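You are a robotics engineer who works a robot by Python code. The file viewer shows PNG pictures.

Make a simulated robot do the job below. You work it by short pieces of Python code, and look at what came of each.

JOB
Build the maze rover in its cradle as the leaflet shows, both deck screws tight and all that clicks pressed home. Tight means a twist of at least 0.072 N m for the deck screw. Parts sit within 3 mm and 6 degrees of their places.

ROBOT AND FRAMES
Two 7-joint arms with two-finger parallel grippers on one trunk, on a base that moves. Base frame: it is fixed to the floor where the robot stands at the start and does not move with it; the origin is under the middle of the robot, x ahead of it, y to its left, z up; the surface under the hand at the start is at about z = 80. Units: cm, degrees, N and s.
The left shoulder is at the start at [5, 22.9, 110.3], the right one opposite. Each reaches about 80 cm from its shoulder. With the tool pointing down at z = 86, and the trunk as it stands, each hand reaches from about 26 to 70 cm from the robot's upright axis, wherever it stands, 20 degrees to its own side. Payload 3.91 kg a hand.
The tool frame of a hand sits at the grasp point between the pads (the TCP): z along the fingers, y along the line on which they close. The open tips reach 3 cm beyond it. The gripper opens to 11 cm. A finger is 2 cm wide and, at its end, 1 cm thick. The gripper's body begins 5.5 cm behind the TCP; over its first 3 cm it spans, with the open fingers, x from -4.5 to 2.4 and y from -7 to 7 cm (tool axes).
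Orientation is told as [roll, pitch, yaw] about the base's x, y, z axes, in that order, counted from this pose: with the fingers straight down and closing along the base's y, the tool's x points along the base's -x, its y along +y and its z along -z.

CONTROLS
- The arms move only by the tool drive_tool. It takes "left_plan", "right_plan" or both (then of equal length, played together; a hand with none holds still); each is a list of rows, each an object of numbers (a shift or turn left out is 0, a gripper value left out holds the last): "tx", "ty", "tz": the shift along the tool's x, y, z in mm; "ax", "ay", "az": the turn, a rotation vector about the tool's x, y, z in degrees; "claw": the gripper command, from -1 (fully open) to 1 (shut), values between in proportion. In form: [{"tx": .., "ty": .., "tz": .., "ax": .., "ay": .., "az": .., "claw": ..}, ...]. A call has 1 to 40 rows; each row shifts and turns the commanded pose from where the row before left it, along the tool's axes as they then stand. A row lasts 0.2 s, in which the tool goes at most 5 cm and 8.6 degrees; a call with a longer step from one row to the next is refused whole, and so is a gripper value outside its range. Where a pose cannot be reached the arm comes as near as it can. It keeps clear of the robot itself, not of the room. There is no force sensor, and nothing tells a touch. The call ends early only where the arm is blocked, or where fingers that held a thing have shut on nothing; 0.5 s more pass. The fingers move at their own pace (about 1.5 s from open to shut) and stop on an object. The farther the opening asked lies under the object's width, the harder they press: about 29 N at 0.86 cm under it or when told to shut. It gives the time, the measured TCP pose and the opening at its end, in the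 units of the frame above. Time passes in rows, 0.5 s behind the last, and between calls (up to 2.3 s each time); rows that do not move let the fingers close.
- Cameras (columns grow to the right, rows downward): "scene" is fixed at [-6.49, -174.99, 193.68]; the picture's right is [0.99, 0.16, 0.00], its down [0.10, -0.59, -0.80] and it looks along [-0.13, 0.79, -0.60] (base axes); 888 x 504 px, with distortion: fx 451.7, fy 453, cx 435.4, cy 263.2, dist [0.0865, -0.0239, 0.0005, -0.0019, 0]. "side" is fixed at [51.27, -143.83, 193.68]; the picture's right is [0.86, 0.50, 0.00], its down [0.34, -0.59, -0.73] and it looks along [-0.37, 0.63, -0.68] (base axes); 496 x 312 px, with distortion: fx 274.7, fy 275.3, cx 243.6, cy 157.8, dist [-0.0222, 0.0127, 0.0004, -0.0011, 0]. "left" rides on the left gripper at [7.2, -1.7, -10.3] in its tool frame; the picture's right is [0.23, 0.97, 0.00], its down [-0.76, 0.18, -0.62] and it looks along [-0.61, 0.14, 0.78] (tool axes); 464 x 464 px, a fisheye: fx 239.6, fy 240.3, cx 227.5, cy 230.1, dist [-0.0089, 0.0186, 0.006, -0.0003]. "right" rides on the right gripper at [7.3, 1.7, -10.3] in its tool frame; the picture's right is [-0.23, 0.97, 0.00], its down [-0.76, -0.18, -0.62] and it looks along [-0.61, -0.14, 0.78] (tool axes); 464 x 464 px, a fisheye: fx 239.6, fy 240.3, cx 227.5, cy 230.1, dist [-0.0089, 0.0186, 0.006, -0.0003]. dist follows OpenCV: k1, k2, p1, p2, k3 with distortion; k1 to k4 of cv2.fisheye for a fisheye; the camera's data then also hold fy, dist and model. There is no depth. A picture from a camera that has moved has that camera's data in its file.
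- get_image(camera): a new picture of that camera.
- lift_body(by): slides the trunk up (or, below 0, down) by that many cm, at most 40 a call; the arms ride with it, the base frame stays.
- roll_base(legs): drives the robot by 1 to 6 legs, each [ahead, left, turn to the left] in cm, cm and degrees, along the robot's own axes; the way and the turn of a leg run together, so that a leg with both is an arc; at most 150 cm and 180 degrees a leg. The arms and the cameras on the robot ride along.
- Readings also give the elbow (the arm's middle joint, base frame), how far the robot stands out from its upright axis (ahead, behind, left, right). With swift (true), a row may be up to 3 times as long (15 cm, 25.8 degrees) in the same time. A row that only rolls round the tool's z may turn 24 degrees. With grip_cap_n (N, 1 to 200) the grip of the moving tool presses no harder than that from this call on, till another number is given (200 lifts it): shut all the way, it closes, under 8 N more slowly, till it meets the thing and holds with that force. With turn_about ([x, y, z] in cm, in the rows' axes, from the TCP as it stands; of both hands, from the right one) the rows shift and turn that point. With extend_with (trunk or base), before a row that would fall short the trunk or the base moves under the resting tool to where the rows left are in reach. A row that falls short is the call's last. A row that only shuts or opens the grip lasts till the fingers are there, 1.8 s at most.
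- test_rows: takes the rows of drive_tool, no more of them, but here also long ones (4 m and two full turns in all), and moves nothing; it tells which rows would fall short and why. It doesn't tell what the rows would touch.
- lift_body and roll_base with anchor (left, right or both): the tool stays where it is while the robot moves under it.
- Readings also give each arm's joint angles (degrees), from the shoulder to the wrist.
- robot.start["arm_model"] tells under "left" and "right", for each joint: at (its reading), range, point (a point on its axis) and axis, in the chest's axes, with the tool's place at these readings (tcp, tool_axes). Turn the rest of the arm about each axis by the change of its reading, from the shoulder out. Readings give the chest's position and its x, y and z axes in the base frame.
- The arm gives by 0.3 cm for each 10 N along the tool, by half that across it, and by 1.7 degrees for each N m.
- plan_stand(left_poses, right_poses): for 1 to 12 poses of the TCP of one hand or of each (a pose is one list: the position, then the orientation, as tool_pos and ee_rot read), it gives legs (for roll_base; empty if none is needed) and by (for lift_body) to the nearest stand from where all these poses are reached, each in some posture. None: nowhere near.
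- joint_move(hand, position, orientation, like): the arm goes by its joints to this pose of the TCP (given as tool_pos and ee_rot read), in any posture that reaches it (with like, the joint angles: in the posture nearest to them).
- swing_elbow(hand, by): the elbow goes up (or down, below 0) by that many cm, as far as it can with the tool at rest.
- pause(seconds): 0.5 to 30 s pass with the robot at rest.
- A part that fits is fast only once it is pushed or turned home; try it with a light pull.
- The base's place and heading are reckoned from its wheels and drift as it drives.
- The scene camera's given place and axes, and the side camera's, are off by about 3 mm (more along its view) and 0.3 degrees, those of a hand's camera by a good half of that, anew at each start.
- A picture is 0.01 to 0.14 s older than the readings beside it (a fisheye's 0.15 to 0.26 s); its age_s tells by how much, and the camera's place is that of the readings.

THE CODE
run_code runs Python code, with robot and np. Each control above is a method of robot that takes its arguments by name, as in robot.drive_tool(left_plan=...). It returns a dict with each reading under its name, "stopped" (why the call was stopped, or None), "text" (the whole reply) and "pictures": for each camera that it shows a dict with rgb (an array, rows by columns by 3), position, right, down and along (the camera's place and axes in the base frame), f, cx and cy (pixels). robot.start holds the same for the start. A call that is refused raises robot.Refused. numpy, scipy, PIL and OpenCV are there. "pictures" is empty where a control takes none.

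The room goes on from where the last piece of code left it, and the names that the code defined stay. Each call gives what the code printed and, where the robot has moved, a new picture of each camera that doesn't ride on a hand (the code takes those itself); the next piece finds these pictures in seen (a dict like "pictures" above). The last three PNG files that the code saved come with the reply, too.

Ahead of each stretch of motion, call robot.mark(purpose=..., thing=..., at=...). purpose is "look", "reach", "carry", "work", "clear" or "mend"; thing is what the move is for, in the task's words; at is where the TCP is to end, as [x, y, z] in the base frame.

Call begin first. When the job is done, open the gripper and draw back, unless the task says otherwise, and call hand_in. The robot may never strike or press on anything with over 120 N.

Request:
begin()

```text
The code runs in /workdir/runs/start0.
t: 0.0
left_tool_pos: [35.02, 3.57, 109.99]
left_ee_rot: [0.0, 0.0, -0.1]
left_finger_gap: 11.0
left_joint angles: [99.9, 18.2, -65.1, 105.0, -72.3, 113.9, -87.3]
left_elbow: [34.09, 30.73, 116.45]
right_tool_pos: [40.28, -27.36, 103.2]
right_ee_rot: [0.0, 0.0, 0.1]
right_finger_gap: 11.02
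right_joint angles: [-28.2, 132.4, 33.9, 112.0, 123.8, -75.5, 40.3]
right_elbow: [16.63, -45.19, 128.37]
trunk travel left (down, up): [-32.3, 18.0]
robot x, y, heading: [0.04, 0.15, -0.1]
stands out: [45.0, 29.5, 37.1, 52.5]
chest position: [0.02, -0.01, 110.33]
chest axes: [[1.0, 0.0, 0.0], [0.0, 1.0, 0.0], [0.0, 0.0, 1.0]]
at 0 s; pictures: scene, side
```

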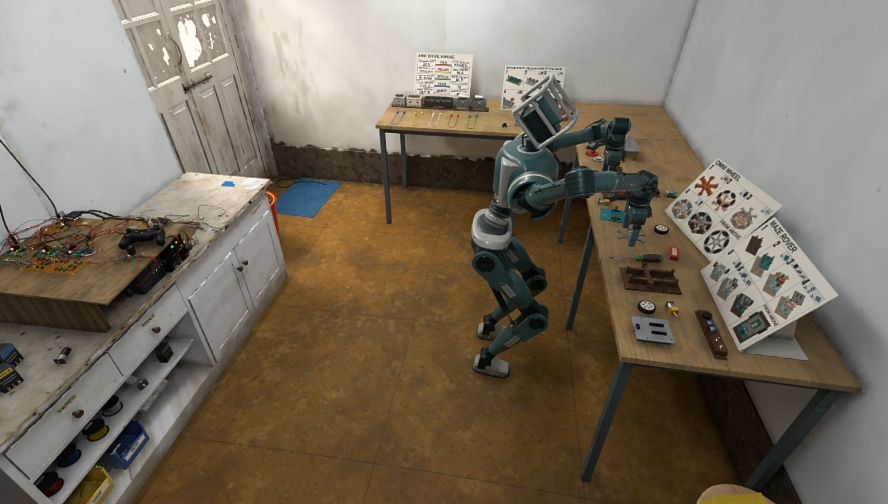

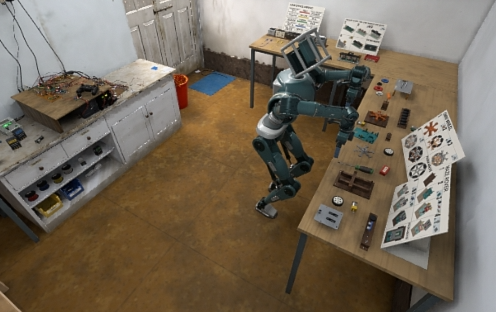

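```python
import numpy as np, cv2
from PIL import Image
print(robot.start.keys())
print(robot.start['arm_model'])
P={}
for c in ['scene','side','left','right']:
    r=robot.get_image(camera=c)
    P[c]=r['pictures'][c]
    print(c,{k:v for k,v in P[c].items() if k!='rgb'})
def save(name,rgb,box=None,s=1):
    im=Image.fromarray(rgb)
    if box: im=im.crop(box)
    im=im.resize((int(im.width*s),int(im.height*s)),Image.LANCZOS)
    im.save(name)
save('a.png',P['scene']['rgb'],(580,130,860,400),5)
save('b.png',P['right']['rgb'],None,2)
save('c.png',P['left']['rgb'],None,2)
print(r['text'])
```

```text
dict_keys(['stopped', 'text', 't', 'left_tool_pos', 'left_ee_rot', 'left_finger_gap', 'left_joint angles', 'left_elbow', 'right_tool_pos', 'right_ee_rot', 'right_finger_gap', 'right_joint angles', 'right_elbow', 'trunk travel left (down, up)', 'robot x, y, heading', 'stands out', 'chest position', 'chest axes', 'pictures', 'arm_model'])
{'left': {'at': [99.91, 18.17, -65.1, 104.98, -72.31, 113.92, -87.32], 'range': [[-66.0, 170.0], [-23.0, 147.0], [-147.0, 147.0], [2.0, 144.0], [-164.0, 164.0], [-115.0, 115.0], [-172.0, 172.0]], 'point': [[5.0, 16.46, 0.0], [5.0, 22.9, 0.0], [13.7, 25.8, 1.52], [34.43, 30.85, 6.0], [35.93, 22.24, 10.44], [35.06, 3.61, 18.72], [35.06, 3.61, 13.22]], 'axis': [[0.0, -1.0, 0.0], [-0.1721, 0.0, 0.9851], [-0.9359, -0.3119, -0.1635], [0.2855, -0.4001, -0.8709], [0.0428, 0.9131, -0.4055], [0.9989, -0.0468, 0.0], [0.0, -0.0001, 1.0]], 'slides': [False, False, False, False, False, False, False], 'tcp': [35.06, 3.61, -0.28], 'tool_axes': [[-1.0, 0.0, 0.0], [0.0, 1.0, 0.0001], [0.0, 0.0001, -1.0]]}, 'right': {'at': [-28.24, 132.35, 33.92, 112.04, 123.79, -75.52, 40.28], 'range': [[-66.0, 170.0], [-23.0, 147.0], [-147.0, 147.0], [2.0, 144.0], [-164.0, 164.0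], [-115.0, 115.0], [-172.0, 172.0]], 'point': [[5.0, -16.46, 0.0], [5.0, -22.9, 0.0], [7.96, -29.77, 5.52], [16.74, -45.06, 18.34], [25.11, -40.14, 17.02], [40.19, -27.37, 11.92], [40.19, -27.37, 6.42]], 'axis': [[0.0, -1.0, 0.0], [-0.881, 0.0, 0.4732], [0.3188, -0.739, 0.5935], [-0.2015, 0.559, 0.8043], [0.7389, 0.6258, -0.2499], [0.6464, -0.763, 0.0007], [0.0006, -0.0004, -1.0]], 'slides': [False, False, False, False, False, False, False], 'tcp': [40.2, -27.38, -7.08], 'tool_axes': [[-1.0, 0.0002, -0.0006], [0.0002, 1.0, -0.0004], [0.0006, -0.0004, -1.0]]}}
scene {'position': array([  -6.49, -174.99,  193.68]), 'right': array([0.9864, 0.1642, 0.    ]), 'down': array([ 0.0989, -0.594 , -0.7983]), 'along': array([-0.1311,  0.7875, -0.6022]), 'f': 451.7, 'cx': 435.4, 'cy': 263.2, 'fy': 453.0, 'dist': array([ 0.0865, -0.0239,  0.0005, -0.0019,  0.    ]), 'model': 'radial', 'age_s': 0.084}
side {'position': array([  51.27, -143.83,  193.68]), 'right': array([0.8638, 0.5039, 0.    ]), 'down': array([ 0.3429, -0.5879, -0.7327]), 'along': array([-0.3692,  0.6329, -0.6806]), 'f': 274.7, 'cx': 243.6, 'cy': 157.8, 'fy': 275.3, 'dist': array([-0.0222,  0.0127,  0.0004, -0.0011,  0.    ]), 'model': 'radial', 'age_s': 0.066}
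left {'position': array([ 27.88,   1.93, 120.31]), 'right': array([-2.275e-01,  9.737e-01,  1.000e-04]), 'down': array([0.7623, 0.178 , 0.6223]), 'along': array([ 0.6059,  0.1418, -0.7827]), 'f': 239.6, 'cx': 227.5, 'cy': 230.1, 'fy': 240.3, 'dist': array([-0.0089,  0.0186,  0.006 , -0.0003]), 'model': 'fisheye', 'age_s': 0.184}
right {'position': array([ 32.82, -25.84, 113.4 ]), 'right': array([ 2.286e-01,  9.735e-01, -2.000e-04]), 'down': array([ 0.7603, -0.1784,  0.6245]), 'along': array([ 0.6079, -0.1429, -0.781 ]), 'f': 239.6, 'cx': 227.5, 'cy': 230.1, 'fy': 240.3, 'dist': array([-0.0089,  0.0186,  0.006 , -0.0003]), 'model': 'fisheye', 'age_s': 0.245}
taken
at 0 s; pictures: a.png, b.png, c.png
```

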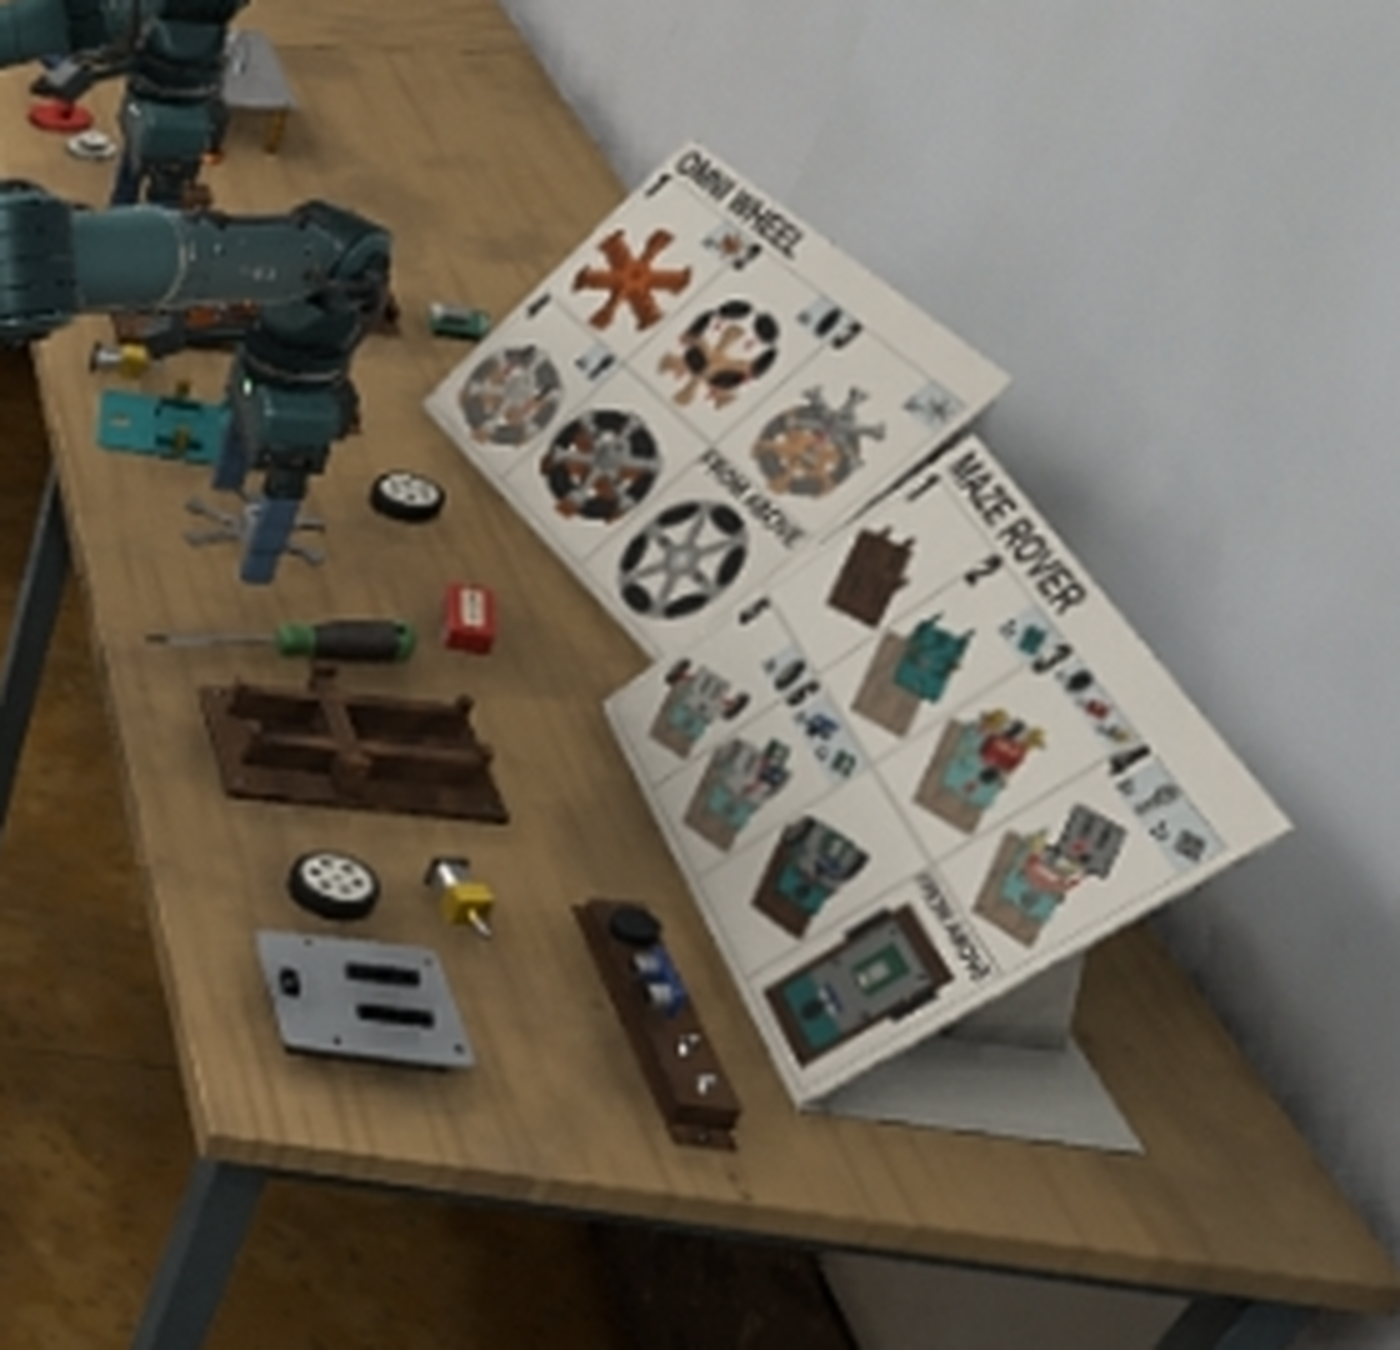

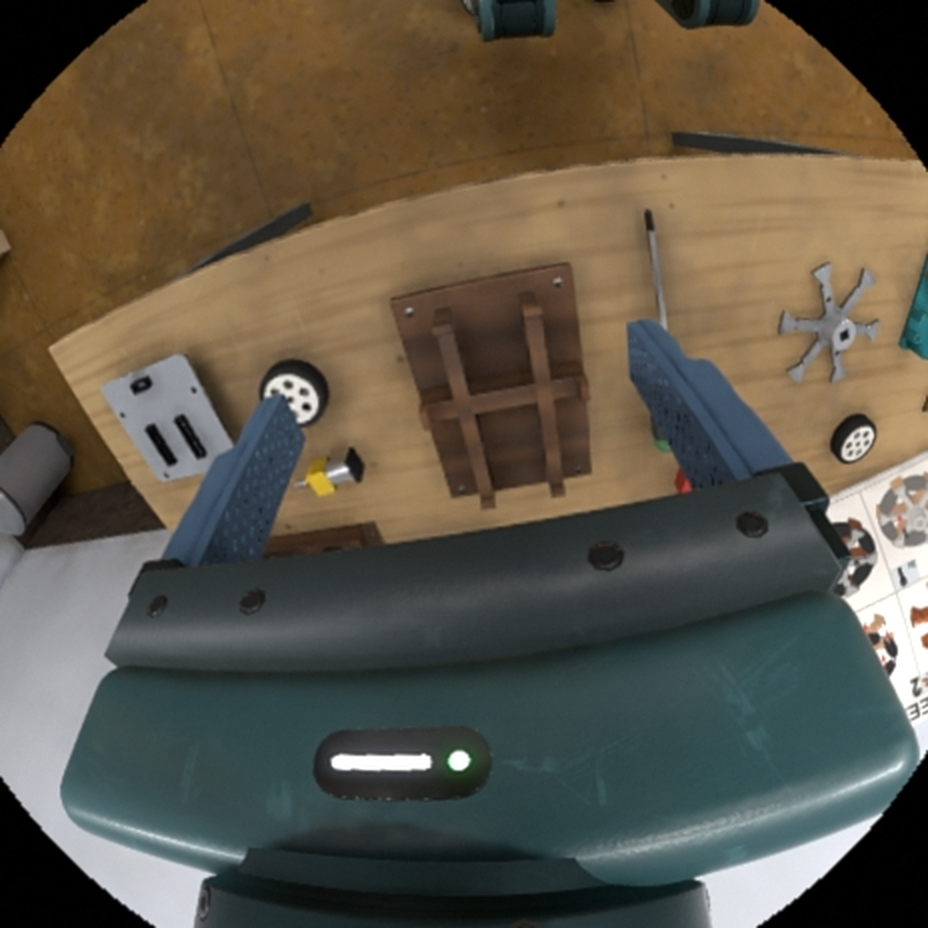

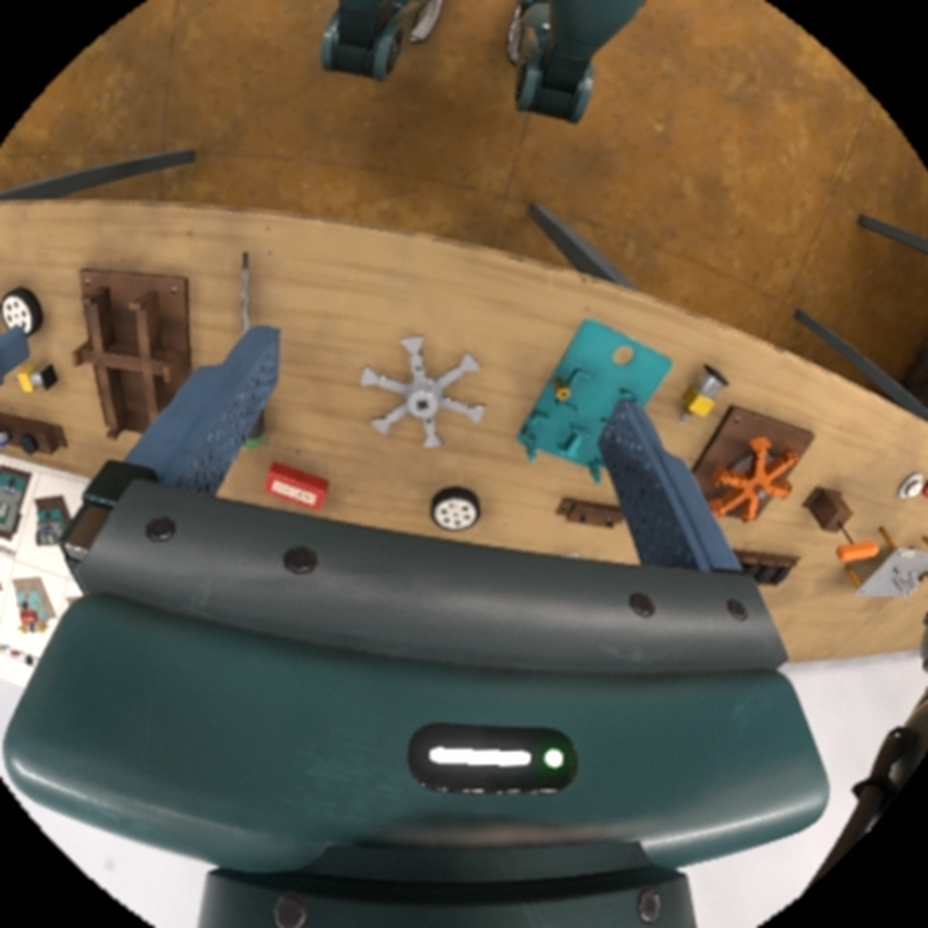

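```python
from scipy.spatial.transform import Rotation as Rot
from scipy.optimize import least_squares
def Kof(p): return np.array([[p['f'],0,p['cx']],[0,p.get('fy',p['f']),p['cy']],[0,0,1.]])
def Rof(p): return np.array([p['right'],p['down'],p['along']],float)
def proj(p,X):
    X=np.asarray(X,float); sh=X.shape[:-1]; X=X.reshape(-1,3)
    c=(X-np.asarray(p['position']))@Rof(p).T
    d=p['dist']
    if p['model']=='fisheye':
        r=np.hypot(c[:,0],c[:,1])+1e-12; th=np.arctan2(r,c[:,2])
        td=th*(1+d[0]*th**2+d[1]*th**4+d[2]*th**6+d[3]*th**8)
        x=c[:,0]/r*td;y=c[:,1]/r*td
    else:
        a=c[:,0]/c[:,2];b=c[:,1]/c[:,2];r2=a*a+b*b
        k=1+d[0]*r2+d[1]*r2**2+d[4]*r2**3
        x=a*k+2*d[2]*a*b+d[3]*(r2+2*a*a); y=b*k+d[2]*(r2+2*b*b)+2*d[3]*a*b
    return np.stack([p['f']*x+p['cx'],p['fy']*y+p['cy']],-1).reshape(*sh,2)
def ray(p,uv):
    uv=np.asarray(uv,float); d=p['dist']
    if p['model']=='fisheye':
        x=(uv[0]-p['cx'])/p['f'];y=(uv[1]-p['cy'])/p['fy'];td=np.hypot(x,y)+1e-12;th=td
        for _ in range(30): th=th-(th*(1+d[0]*th**2+d[1]*th**4+d[2]*th**6+d[3]*th**8)-td)/(1+3*d[0]*th**2+5*d[1]*th**4+7*d[2]*th**6+9*d[3]*th**8)
        c=np.array([x/td*np.sin(th),y/td*np.sin(th),np.cos(th)])
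    else:
        u=cv2.undistortPoints(uv.reshape(1,1,2),Kof(p),np.asarray(d)).ravel(); c=np.array([u[0],u[1],1.]);c/=np.linalg.norm(c)
    return c@Rof(p)
def onz(p,uv,z):
    d=ray(p,uv);o=np.asarray(p['position']);return o+d*(z-o[2])/d[2]
def tri(*obs):
    A=np.zeros((3,3));b=np.zeros(3)
    for p,uv in obs:
        d=ray(p,uv);M=np.eye(3)-np.outer(d,d);A+=M;b+=M@p['position']
    X=np.linalg.solve(A,b)
    return X,[np.round(proj(p,X)-uv,1) for p,uv in obs]
def avg(cam,n=8):
    ps=[robot.get_image(camera=cam)['pictures'][cam] for _ in range(n)]
    p=dict(ps[-1]); p['rgb']=np.clip(np.mean([q['rgb'].astype(float) for q in ps],0)+.5,0,255).astype(np.uint8); return p
def plane(p,O,U,V,w,h,s):
    uu,vv=np.meshgrid((np.arange(int(w*s))+.5)/s,(np.arange(int(h*s))+.5)/s)
    X=np.asarray(O)+uu[...,None]*np.asarray(U)+vv[...,None]*np.asarray(V)
    m=proj(p,X).astype(np.float32)
    return cv2.remap(p['rgb'],m[...,0],m[...,1],cv2.INTER_CUBIC)
def ortho(p,x0,x1,y0,y1,z,s=30,grid=5,name=None):
    # picture up = +x, left=+y
    im=plane(p,[x1,y1,z],[0,-1,0],[-1,0,0],y1-y0,x1-x0,s).copy()
    if grid:
        ov=im.copy()
        for x in np.arange(np.ceil(x0/grid)*grid,x1,grid):
            v=int((x1-x)*s);cv2.line(ov,(0,v),(im.shape[1],v),(0,255,255),1);cv2.putText(im,'%g'%x,(2,v-2),0,.45,(255,0,0),1);cv2.putText(ov,'%g'%x,(2,v-2),0,.45,(255,0,0),1)
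        for y in np.arange(np.ceil(y0/grid)*grid,y1,grid):
            u=int((y1-y)*s);cv2.line(ov,(u,0),(u,im.shape[0]),(0,255,255),1);cv2.putText(im,'%g'%y,(u+2,12),0,.45,(255,0,0),1);cv2.putText(ov,'%g'%y,(u+2,12),0,.45,(255,0,0),1)
        im=cv2.addWeighted(im,.75,ov,.25,0)
    if name: Image.fromarray(im).save(name)
    return im
np.set_printoptions(precision=2,suppress=True,linewidth=150)
S0=avg('scene',12);D0=avg('side',12);L0=avg('left',8);R0=avg('right',8)
print(np.abs(S0['rgb'].astype(int)-P['scene']['rgb']).mean())
src=np.float32([[580+972/5,130+432/5],[580+1293/5,130+827/5],[580+800/5,130+1105/5],[580+604/5,130+703/5]])
H=cv2.getPerspectiveTransform(src,np.float32([[0,0],[1500,0],[1500,1050],[0,1050]]))
Image.fromarray(cv2.warpPerspective(S0['rgb'],H,(1500,1050),flags=cv2.INTER_LANCZOS4)).save('a.png')
save('b.png',D0['rgb'],(300,70,480,280),6)
ortho(S0,20,85,-75,45,80,12,10,'c.png')
# table height
print(tri((R0,(391/2,299/2)),(L0,(80/2,269/2)),(S0,(580+225/5,130+790/5))))
print(tri((R0,(854/2,440/2)),(L0,(456/2,511/2)),(S0,(580+408/5,130+487/5))))
print(tri((R0,(50/2,349/2)),(S0,(580+202/5,130+1135/5))))
```

```text
0.5921889151055818
(array([ 42.7 , -32.37,  81.81]), [array([2.4, 0.2]), array([-1.2, -1. ]), array([0.2, 0.3])])
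(array([63.73, 10.14, 83.2 ]), [array([4.3, 1.5]), array([-1.3,  0.9]), array([-0.8,  2.2])])
(array([ 36.28, -66.41,  80.36]), [array([-0.3, -1. ]), array([0.7, 0. ])])
at 0 s; pictures: a.png, b.png, c.png
```

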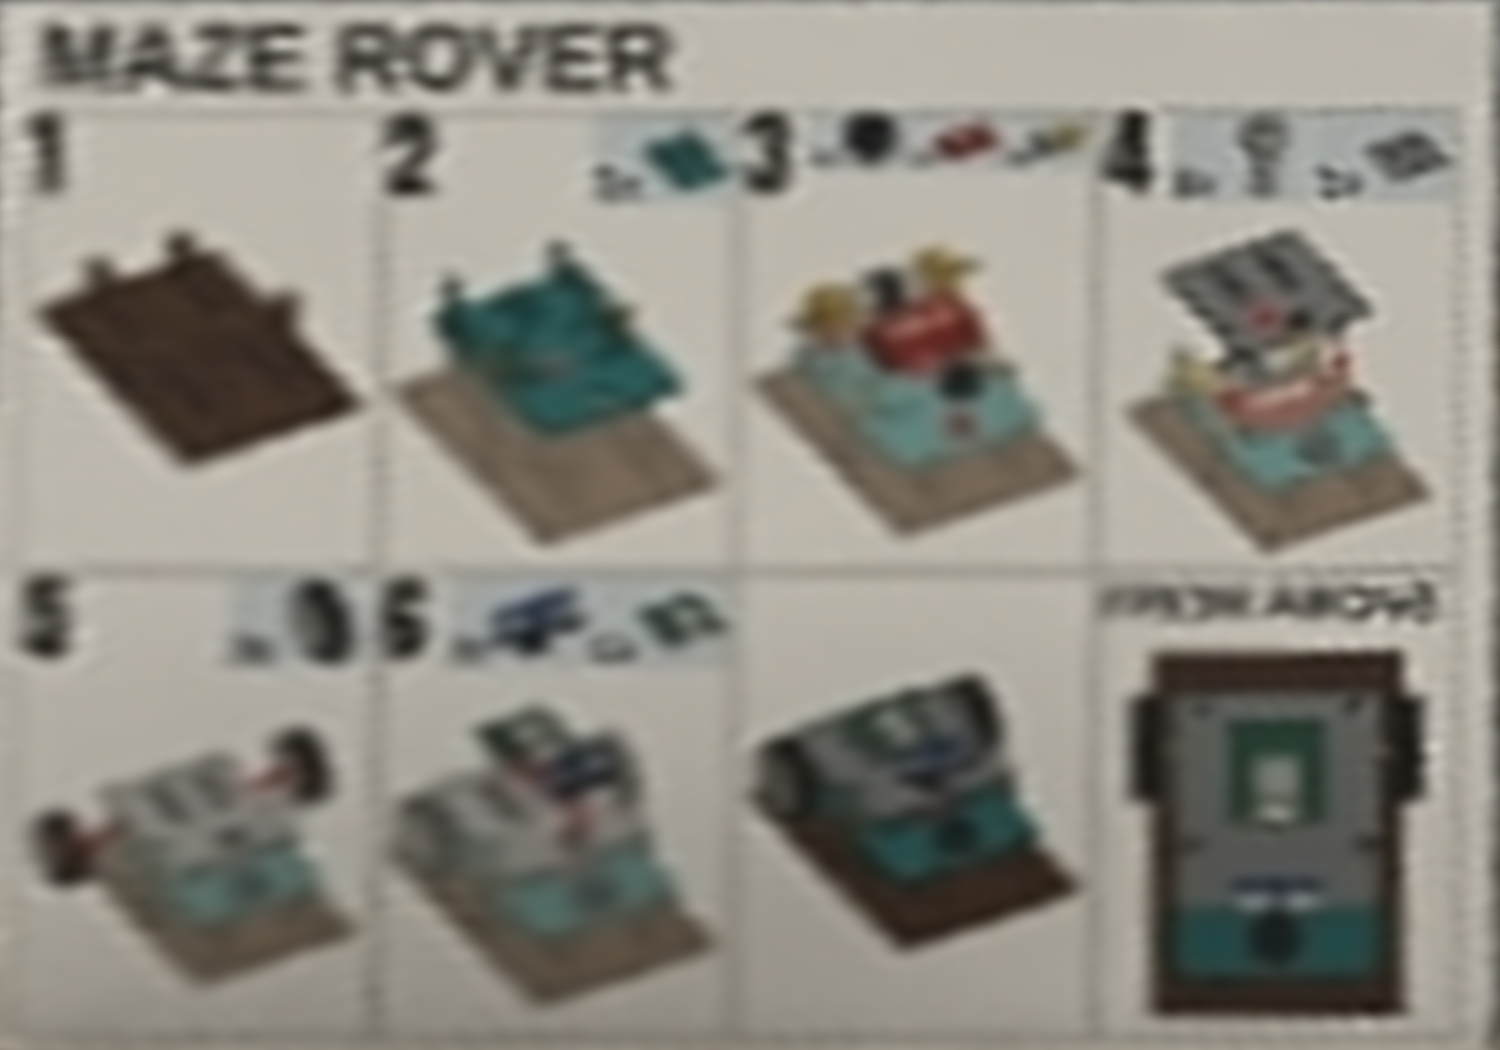

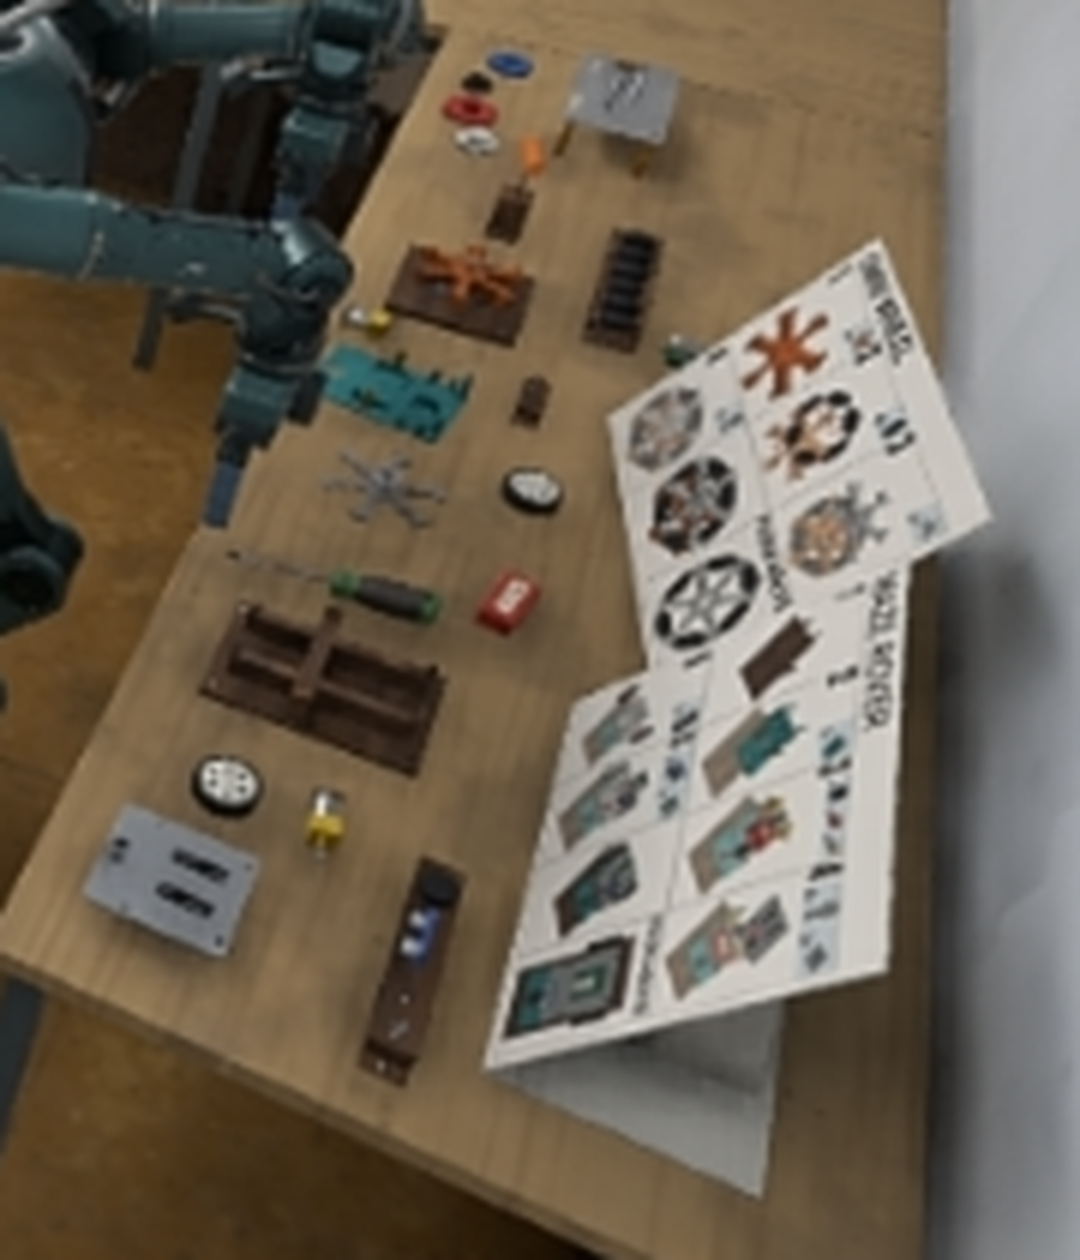

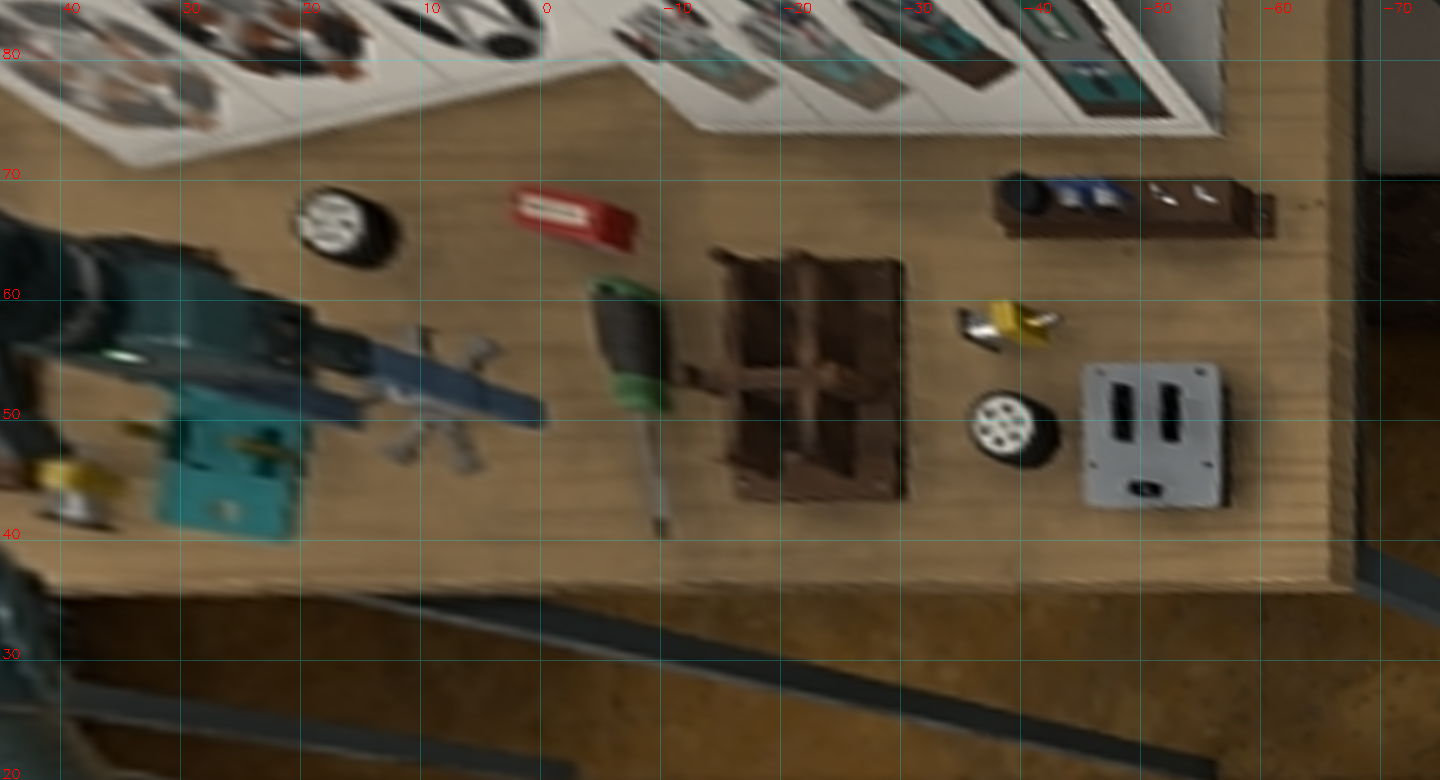

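```python
ortho(R0,34,70,-66,-5,80,24,5,'a.png')
ortho(L0,34,72,-15,50,80,24,5,'b.png')
ortho(D0,30,100,-70,60,80,12,10,'c.png')
```

```text
at 0 s; pictures: a.png, b.png, c.png
```

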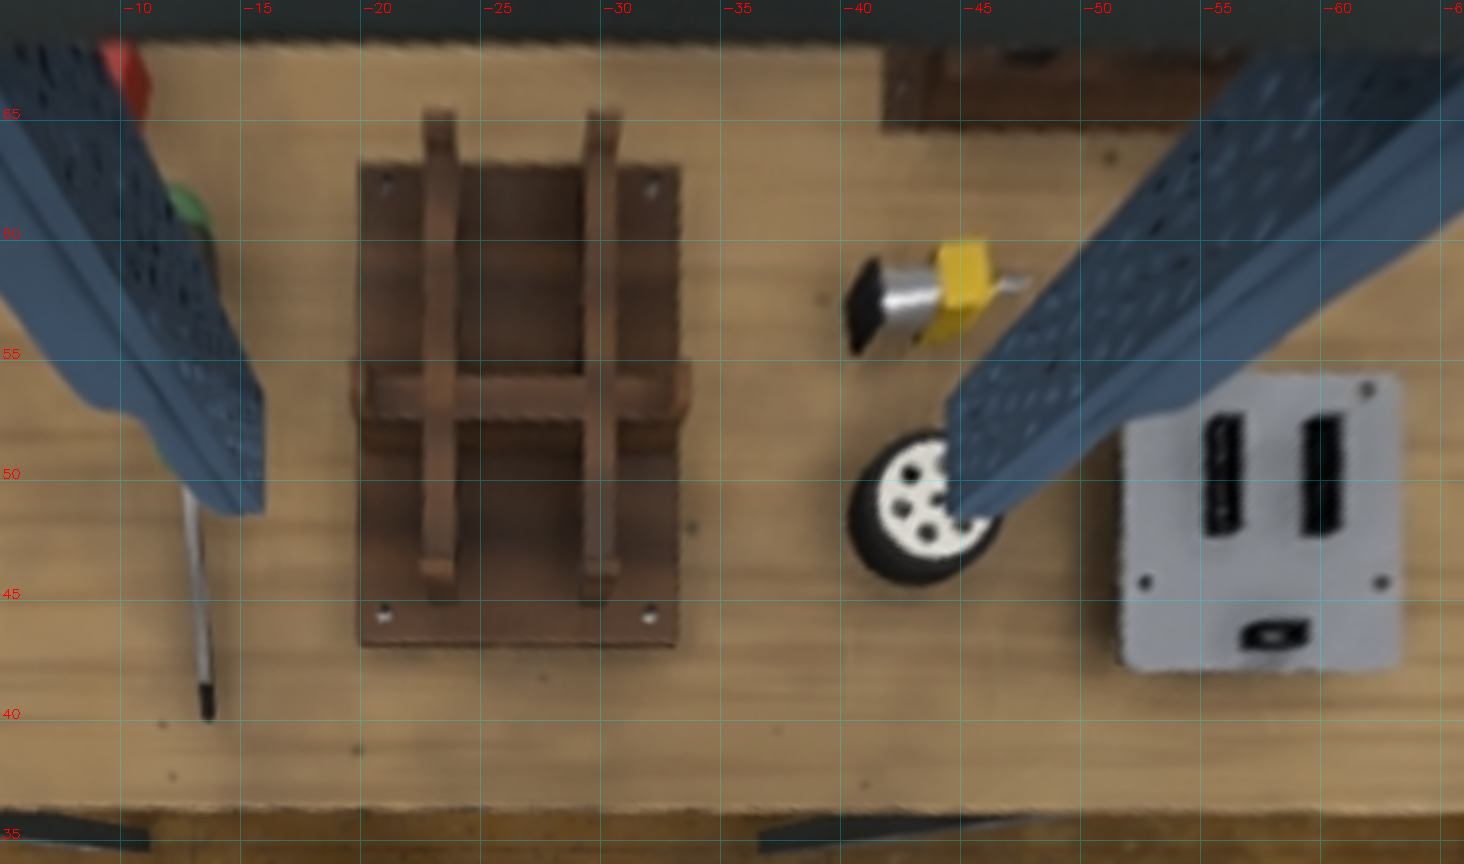

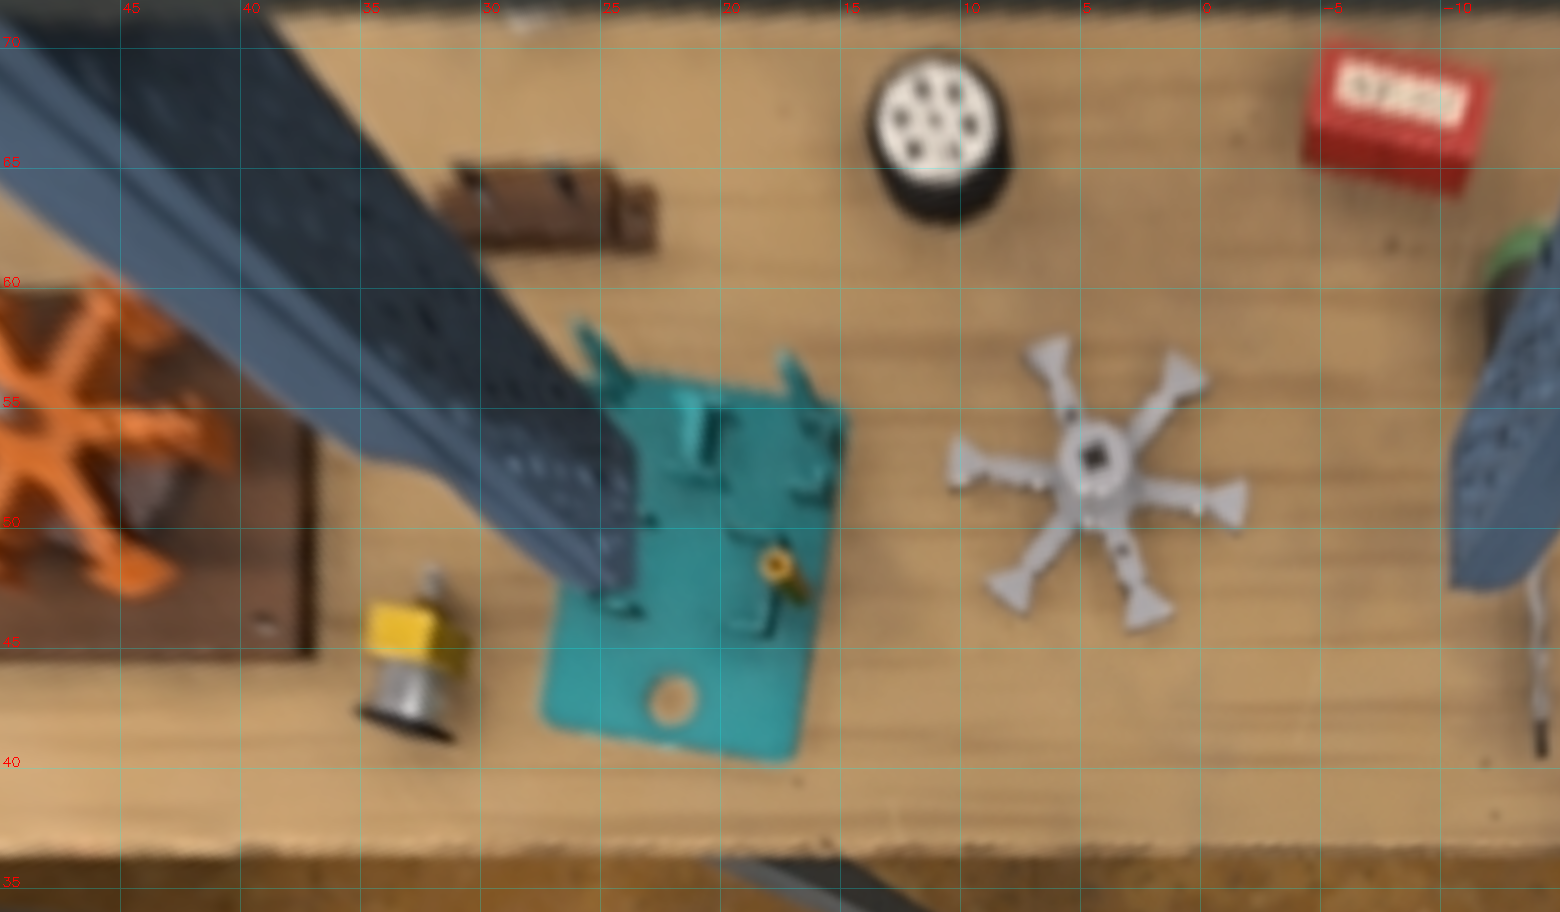

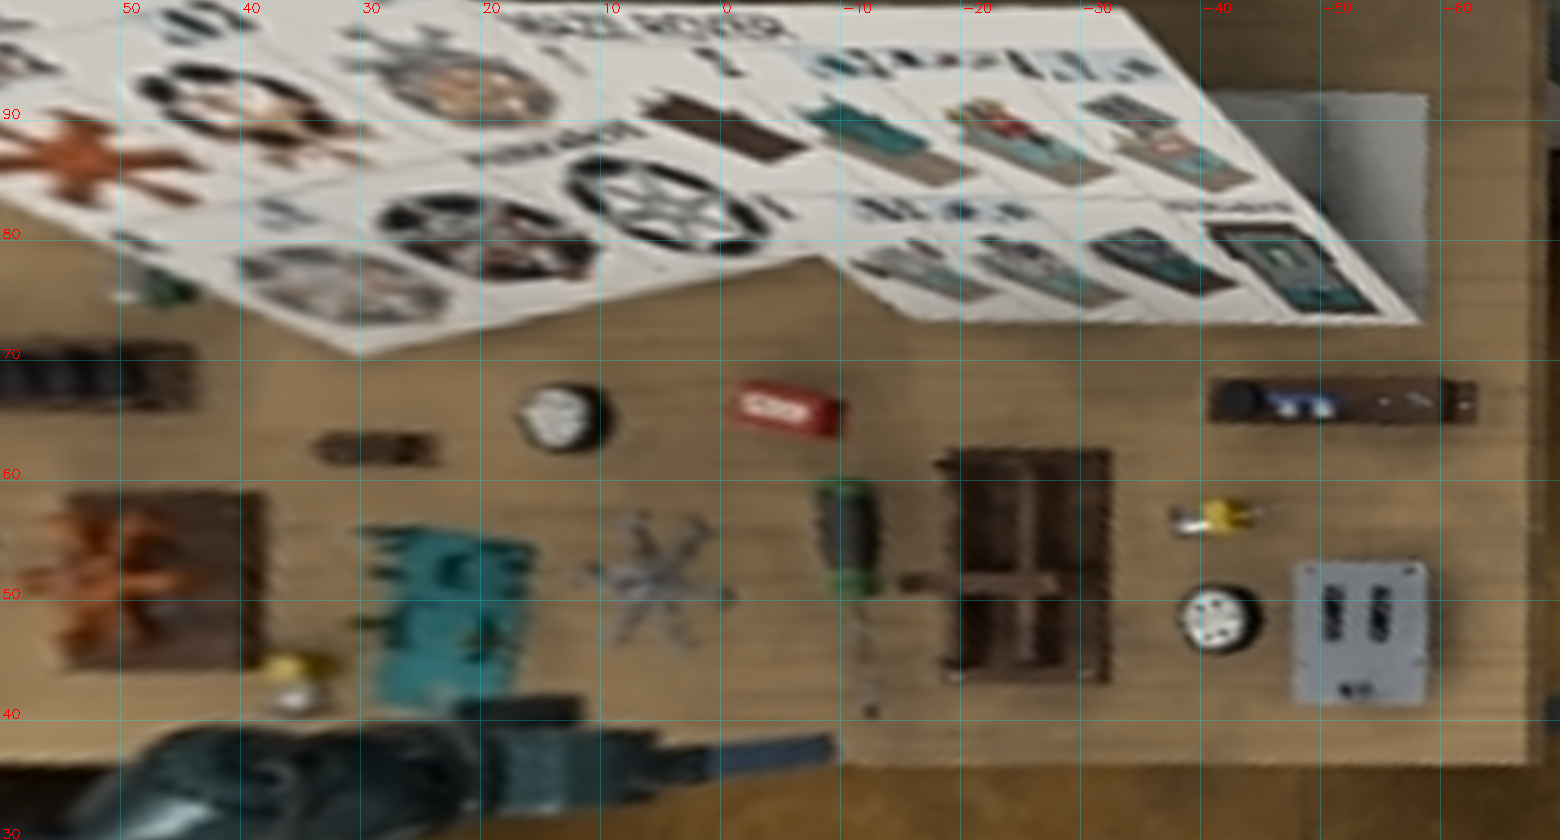

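```python
AM=robot.start['arm_model']
R0T=np.diag([-1.,1,-1])
def Rrpy(rpy): return Rot.from_euler('xyz',rpy,degrees=True).as_matrix()@R0T
def rpyR(R): return Rot.from_matrix(R@R0T.T).as_euler('xyz',degrees=True)
def fk(h,q,chest=None,axes=None,full=False):
    m=AM[h];R=np.eye(3);t=np.zeros(3);pts=[]
    for i in range(7):
        a=np.array(m['axis'][i]);a/=np.linalg.norm(a);p=np.array(m['point'][i]);pts.append(R@p+t)
        Ri=Rot.from_rotvec(a*np.radians(q[i]-m['at'][i])).as_matrix()
        t=t+R@(p-Ri@p);R=R@Ri
    pos=R@np.array(m['tcp'])+t;Rt=R@np.array(m['tool_axes']).T
    if chest is not None:
        A=np.eye(3) if axes is None else np.array(axes).T
        pos=A@pos+chest;Rt=A@Rt;pts=[A@p+chest for p in pts]
    return (pos,Rt,np.array(pts)) if full else (pos,Rt)
ST=dict(robot.start)
print(tri((L0,(358/2,72/2)),(R0,(517/2,36/2))),tri((L0,(553/2,115/2)),(R0,(718/2,25/2))))
print('chest front',tri((S0,(556,185)),(D0,(318,100))))
print('omni top left',tri((S0,(580+692/5,130+142/5)),(D0,(300+879/6,70+238/6))))
print('omni bot left',tri((S0,(580+422/5,130+402/5)),(D0,(300+606/6,70+418/6))))
print('maze top right',tri((S0,(580+1293/5,130+827/5)),(D0,(300+887/6,70+970/6))))
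print('board',tri((S0,(580+455/5,130+318/5)),(D0,(300+682/6,70+350/6))))
print(robot.plan_stand(left_poses=[[54,21,84,0,0,-9],[45,32,84,0,0,-10],[65,10.5,84,0,0,0],[57,-23,90,0,0,80],[52,-26.5,90,0,0,0]],right_poses=[[66.5,-58,87,0,0,0],[56.5,-43,84,0,0,90],[47,-55,85,0,0,0],[57,-30,90,0,0,90]]))
save('a.png',L0['rgb'],(245,145,385,255),10)
save('b.png',R0['rgb'],(40,160,200,260),9)
save('c.png',R0['rgb'],(180,95,350,265),7)
```

```text
(array([ 20.32, -14.5 ,  42.8 ]), [array([-0.1, -0. ]), array([ 0.2, -0. ])]) (array([20.33, 15.39, 41.96]), [array([-0. , -0.1]), array([0.1, 0.1])])
chest front (array([ 15.8 ,  10.13, 102.17]), [array([-0.3, -1.8]), array([-0.1,  1.2])])
omni top left (array([ 85.5 ,  34.19, 106.35]), [array([0.1, 1.6]), array([ 0.2, -1.2])])
omni bot left (array([70.18, 29.65, 81.04]), [array([0.4, 2.1]), array([ 0.1, -1.6])])
maze top right (array([ 87.8 , -59.22, 107.35]), [array([1.5, 2.4]), array([-0.3, -2. ])])
board (array([75.84, 44.57, 82.63]), [array([0.2, 1.8]), array([ 0.2, -1.3])])
{'stopped': None, 'text': 'legs: [[22.5, -7.5, 0.0]]\nby: 0.0', 'legs': [[22.5, -7.5, 0.0]], 'by': 0.0, 'pictures': {}}
at 0 s; pictures: scene, side, a.png, b.png, c.png
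```

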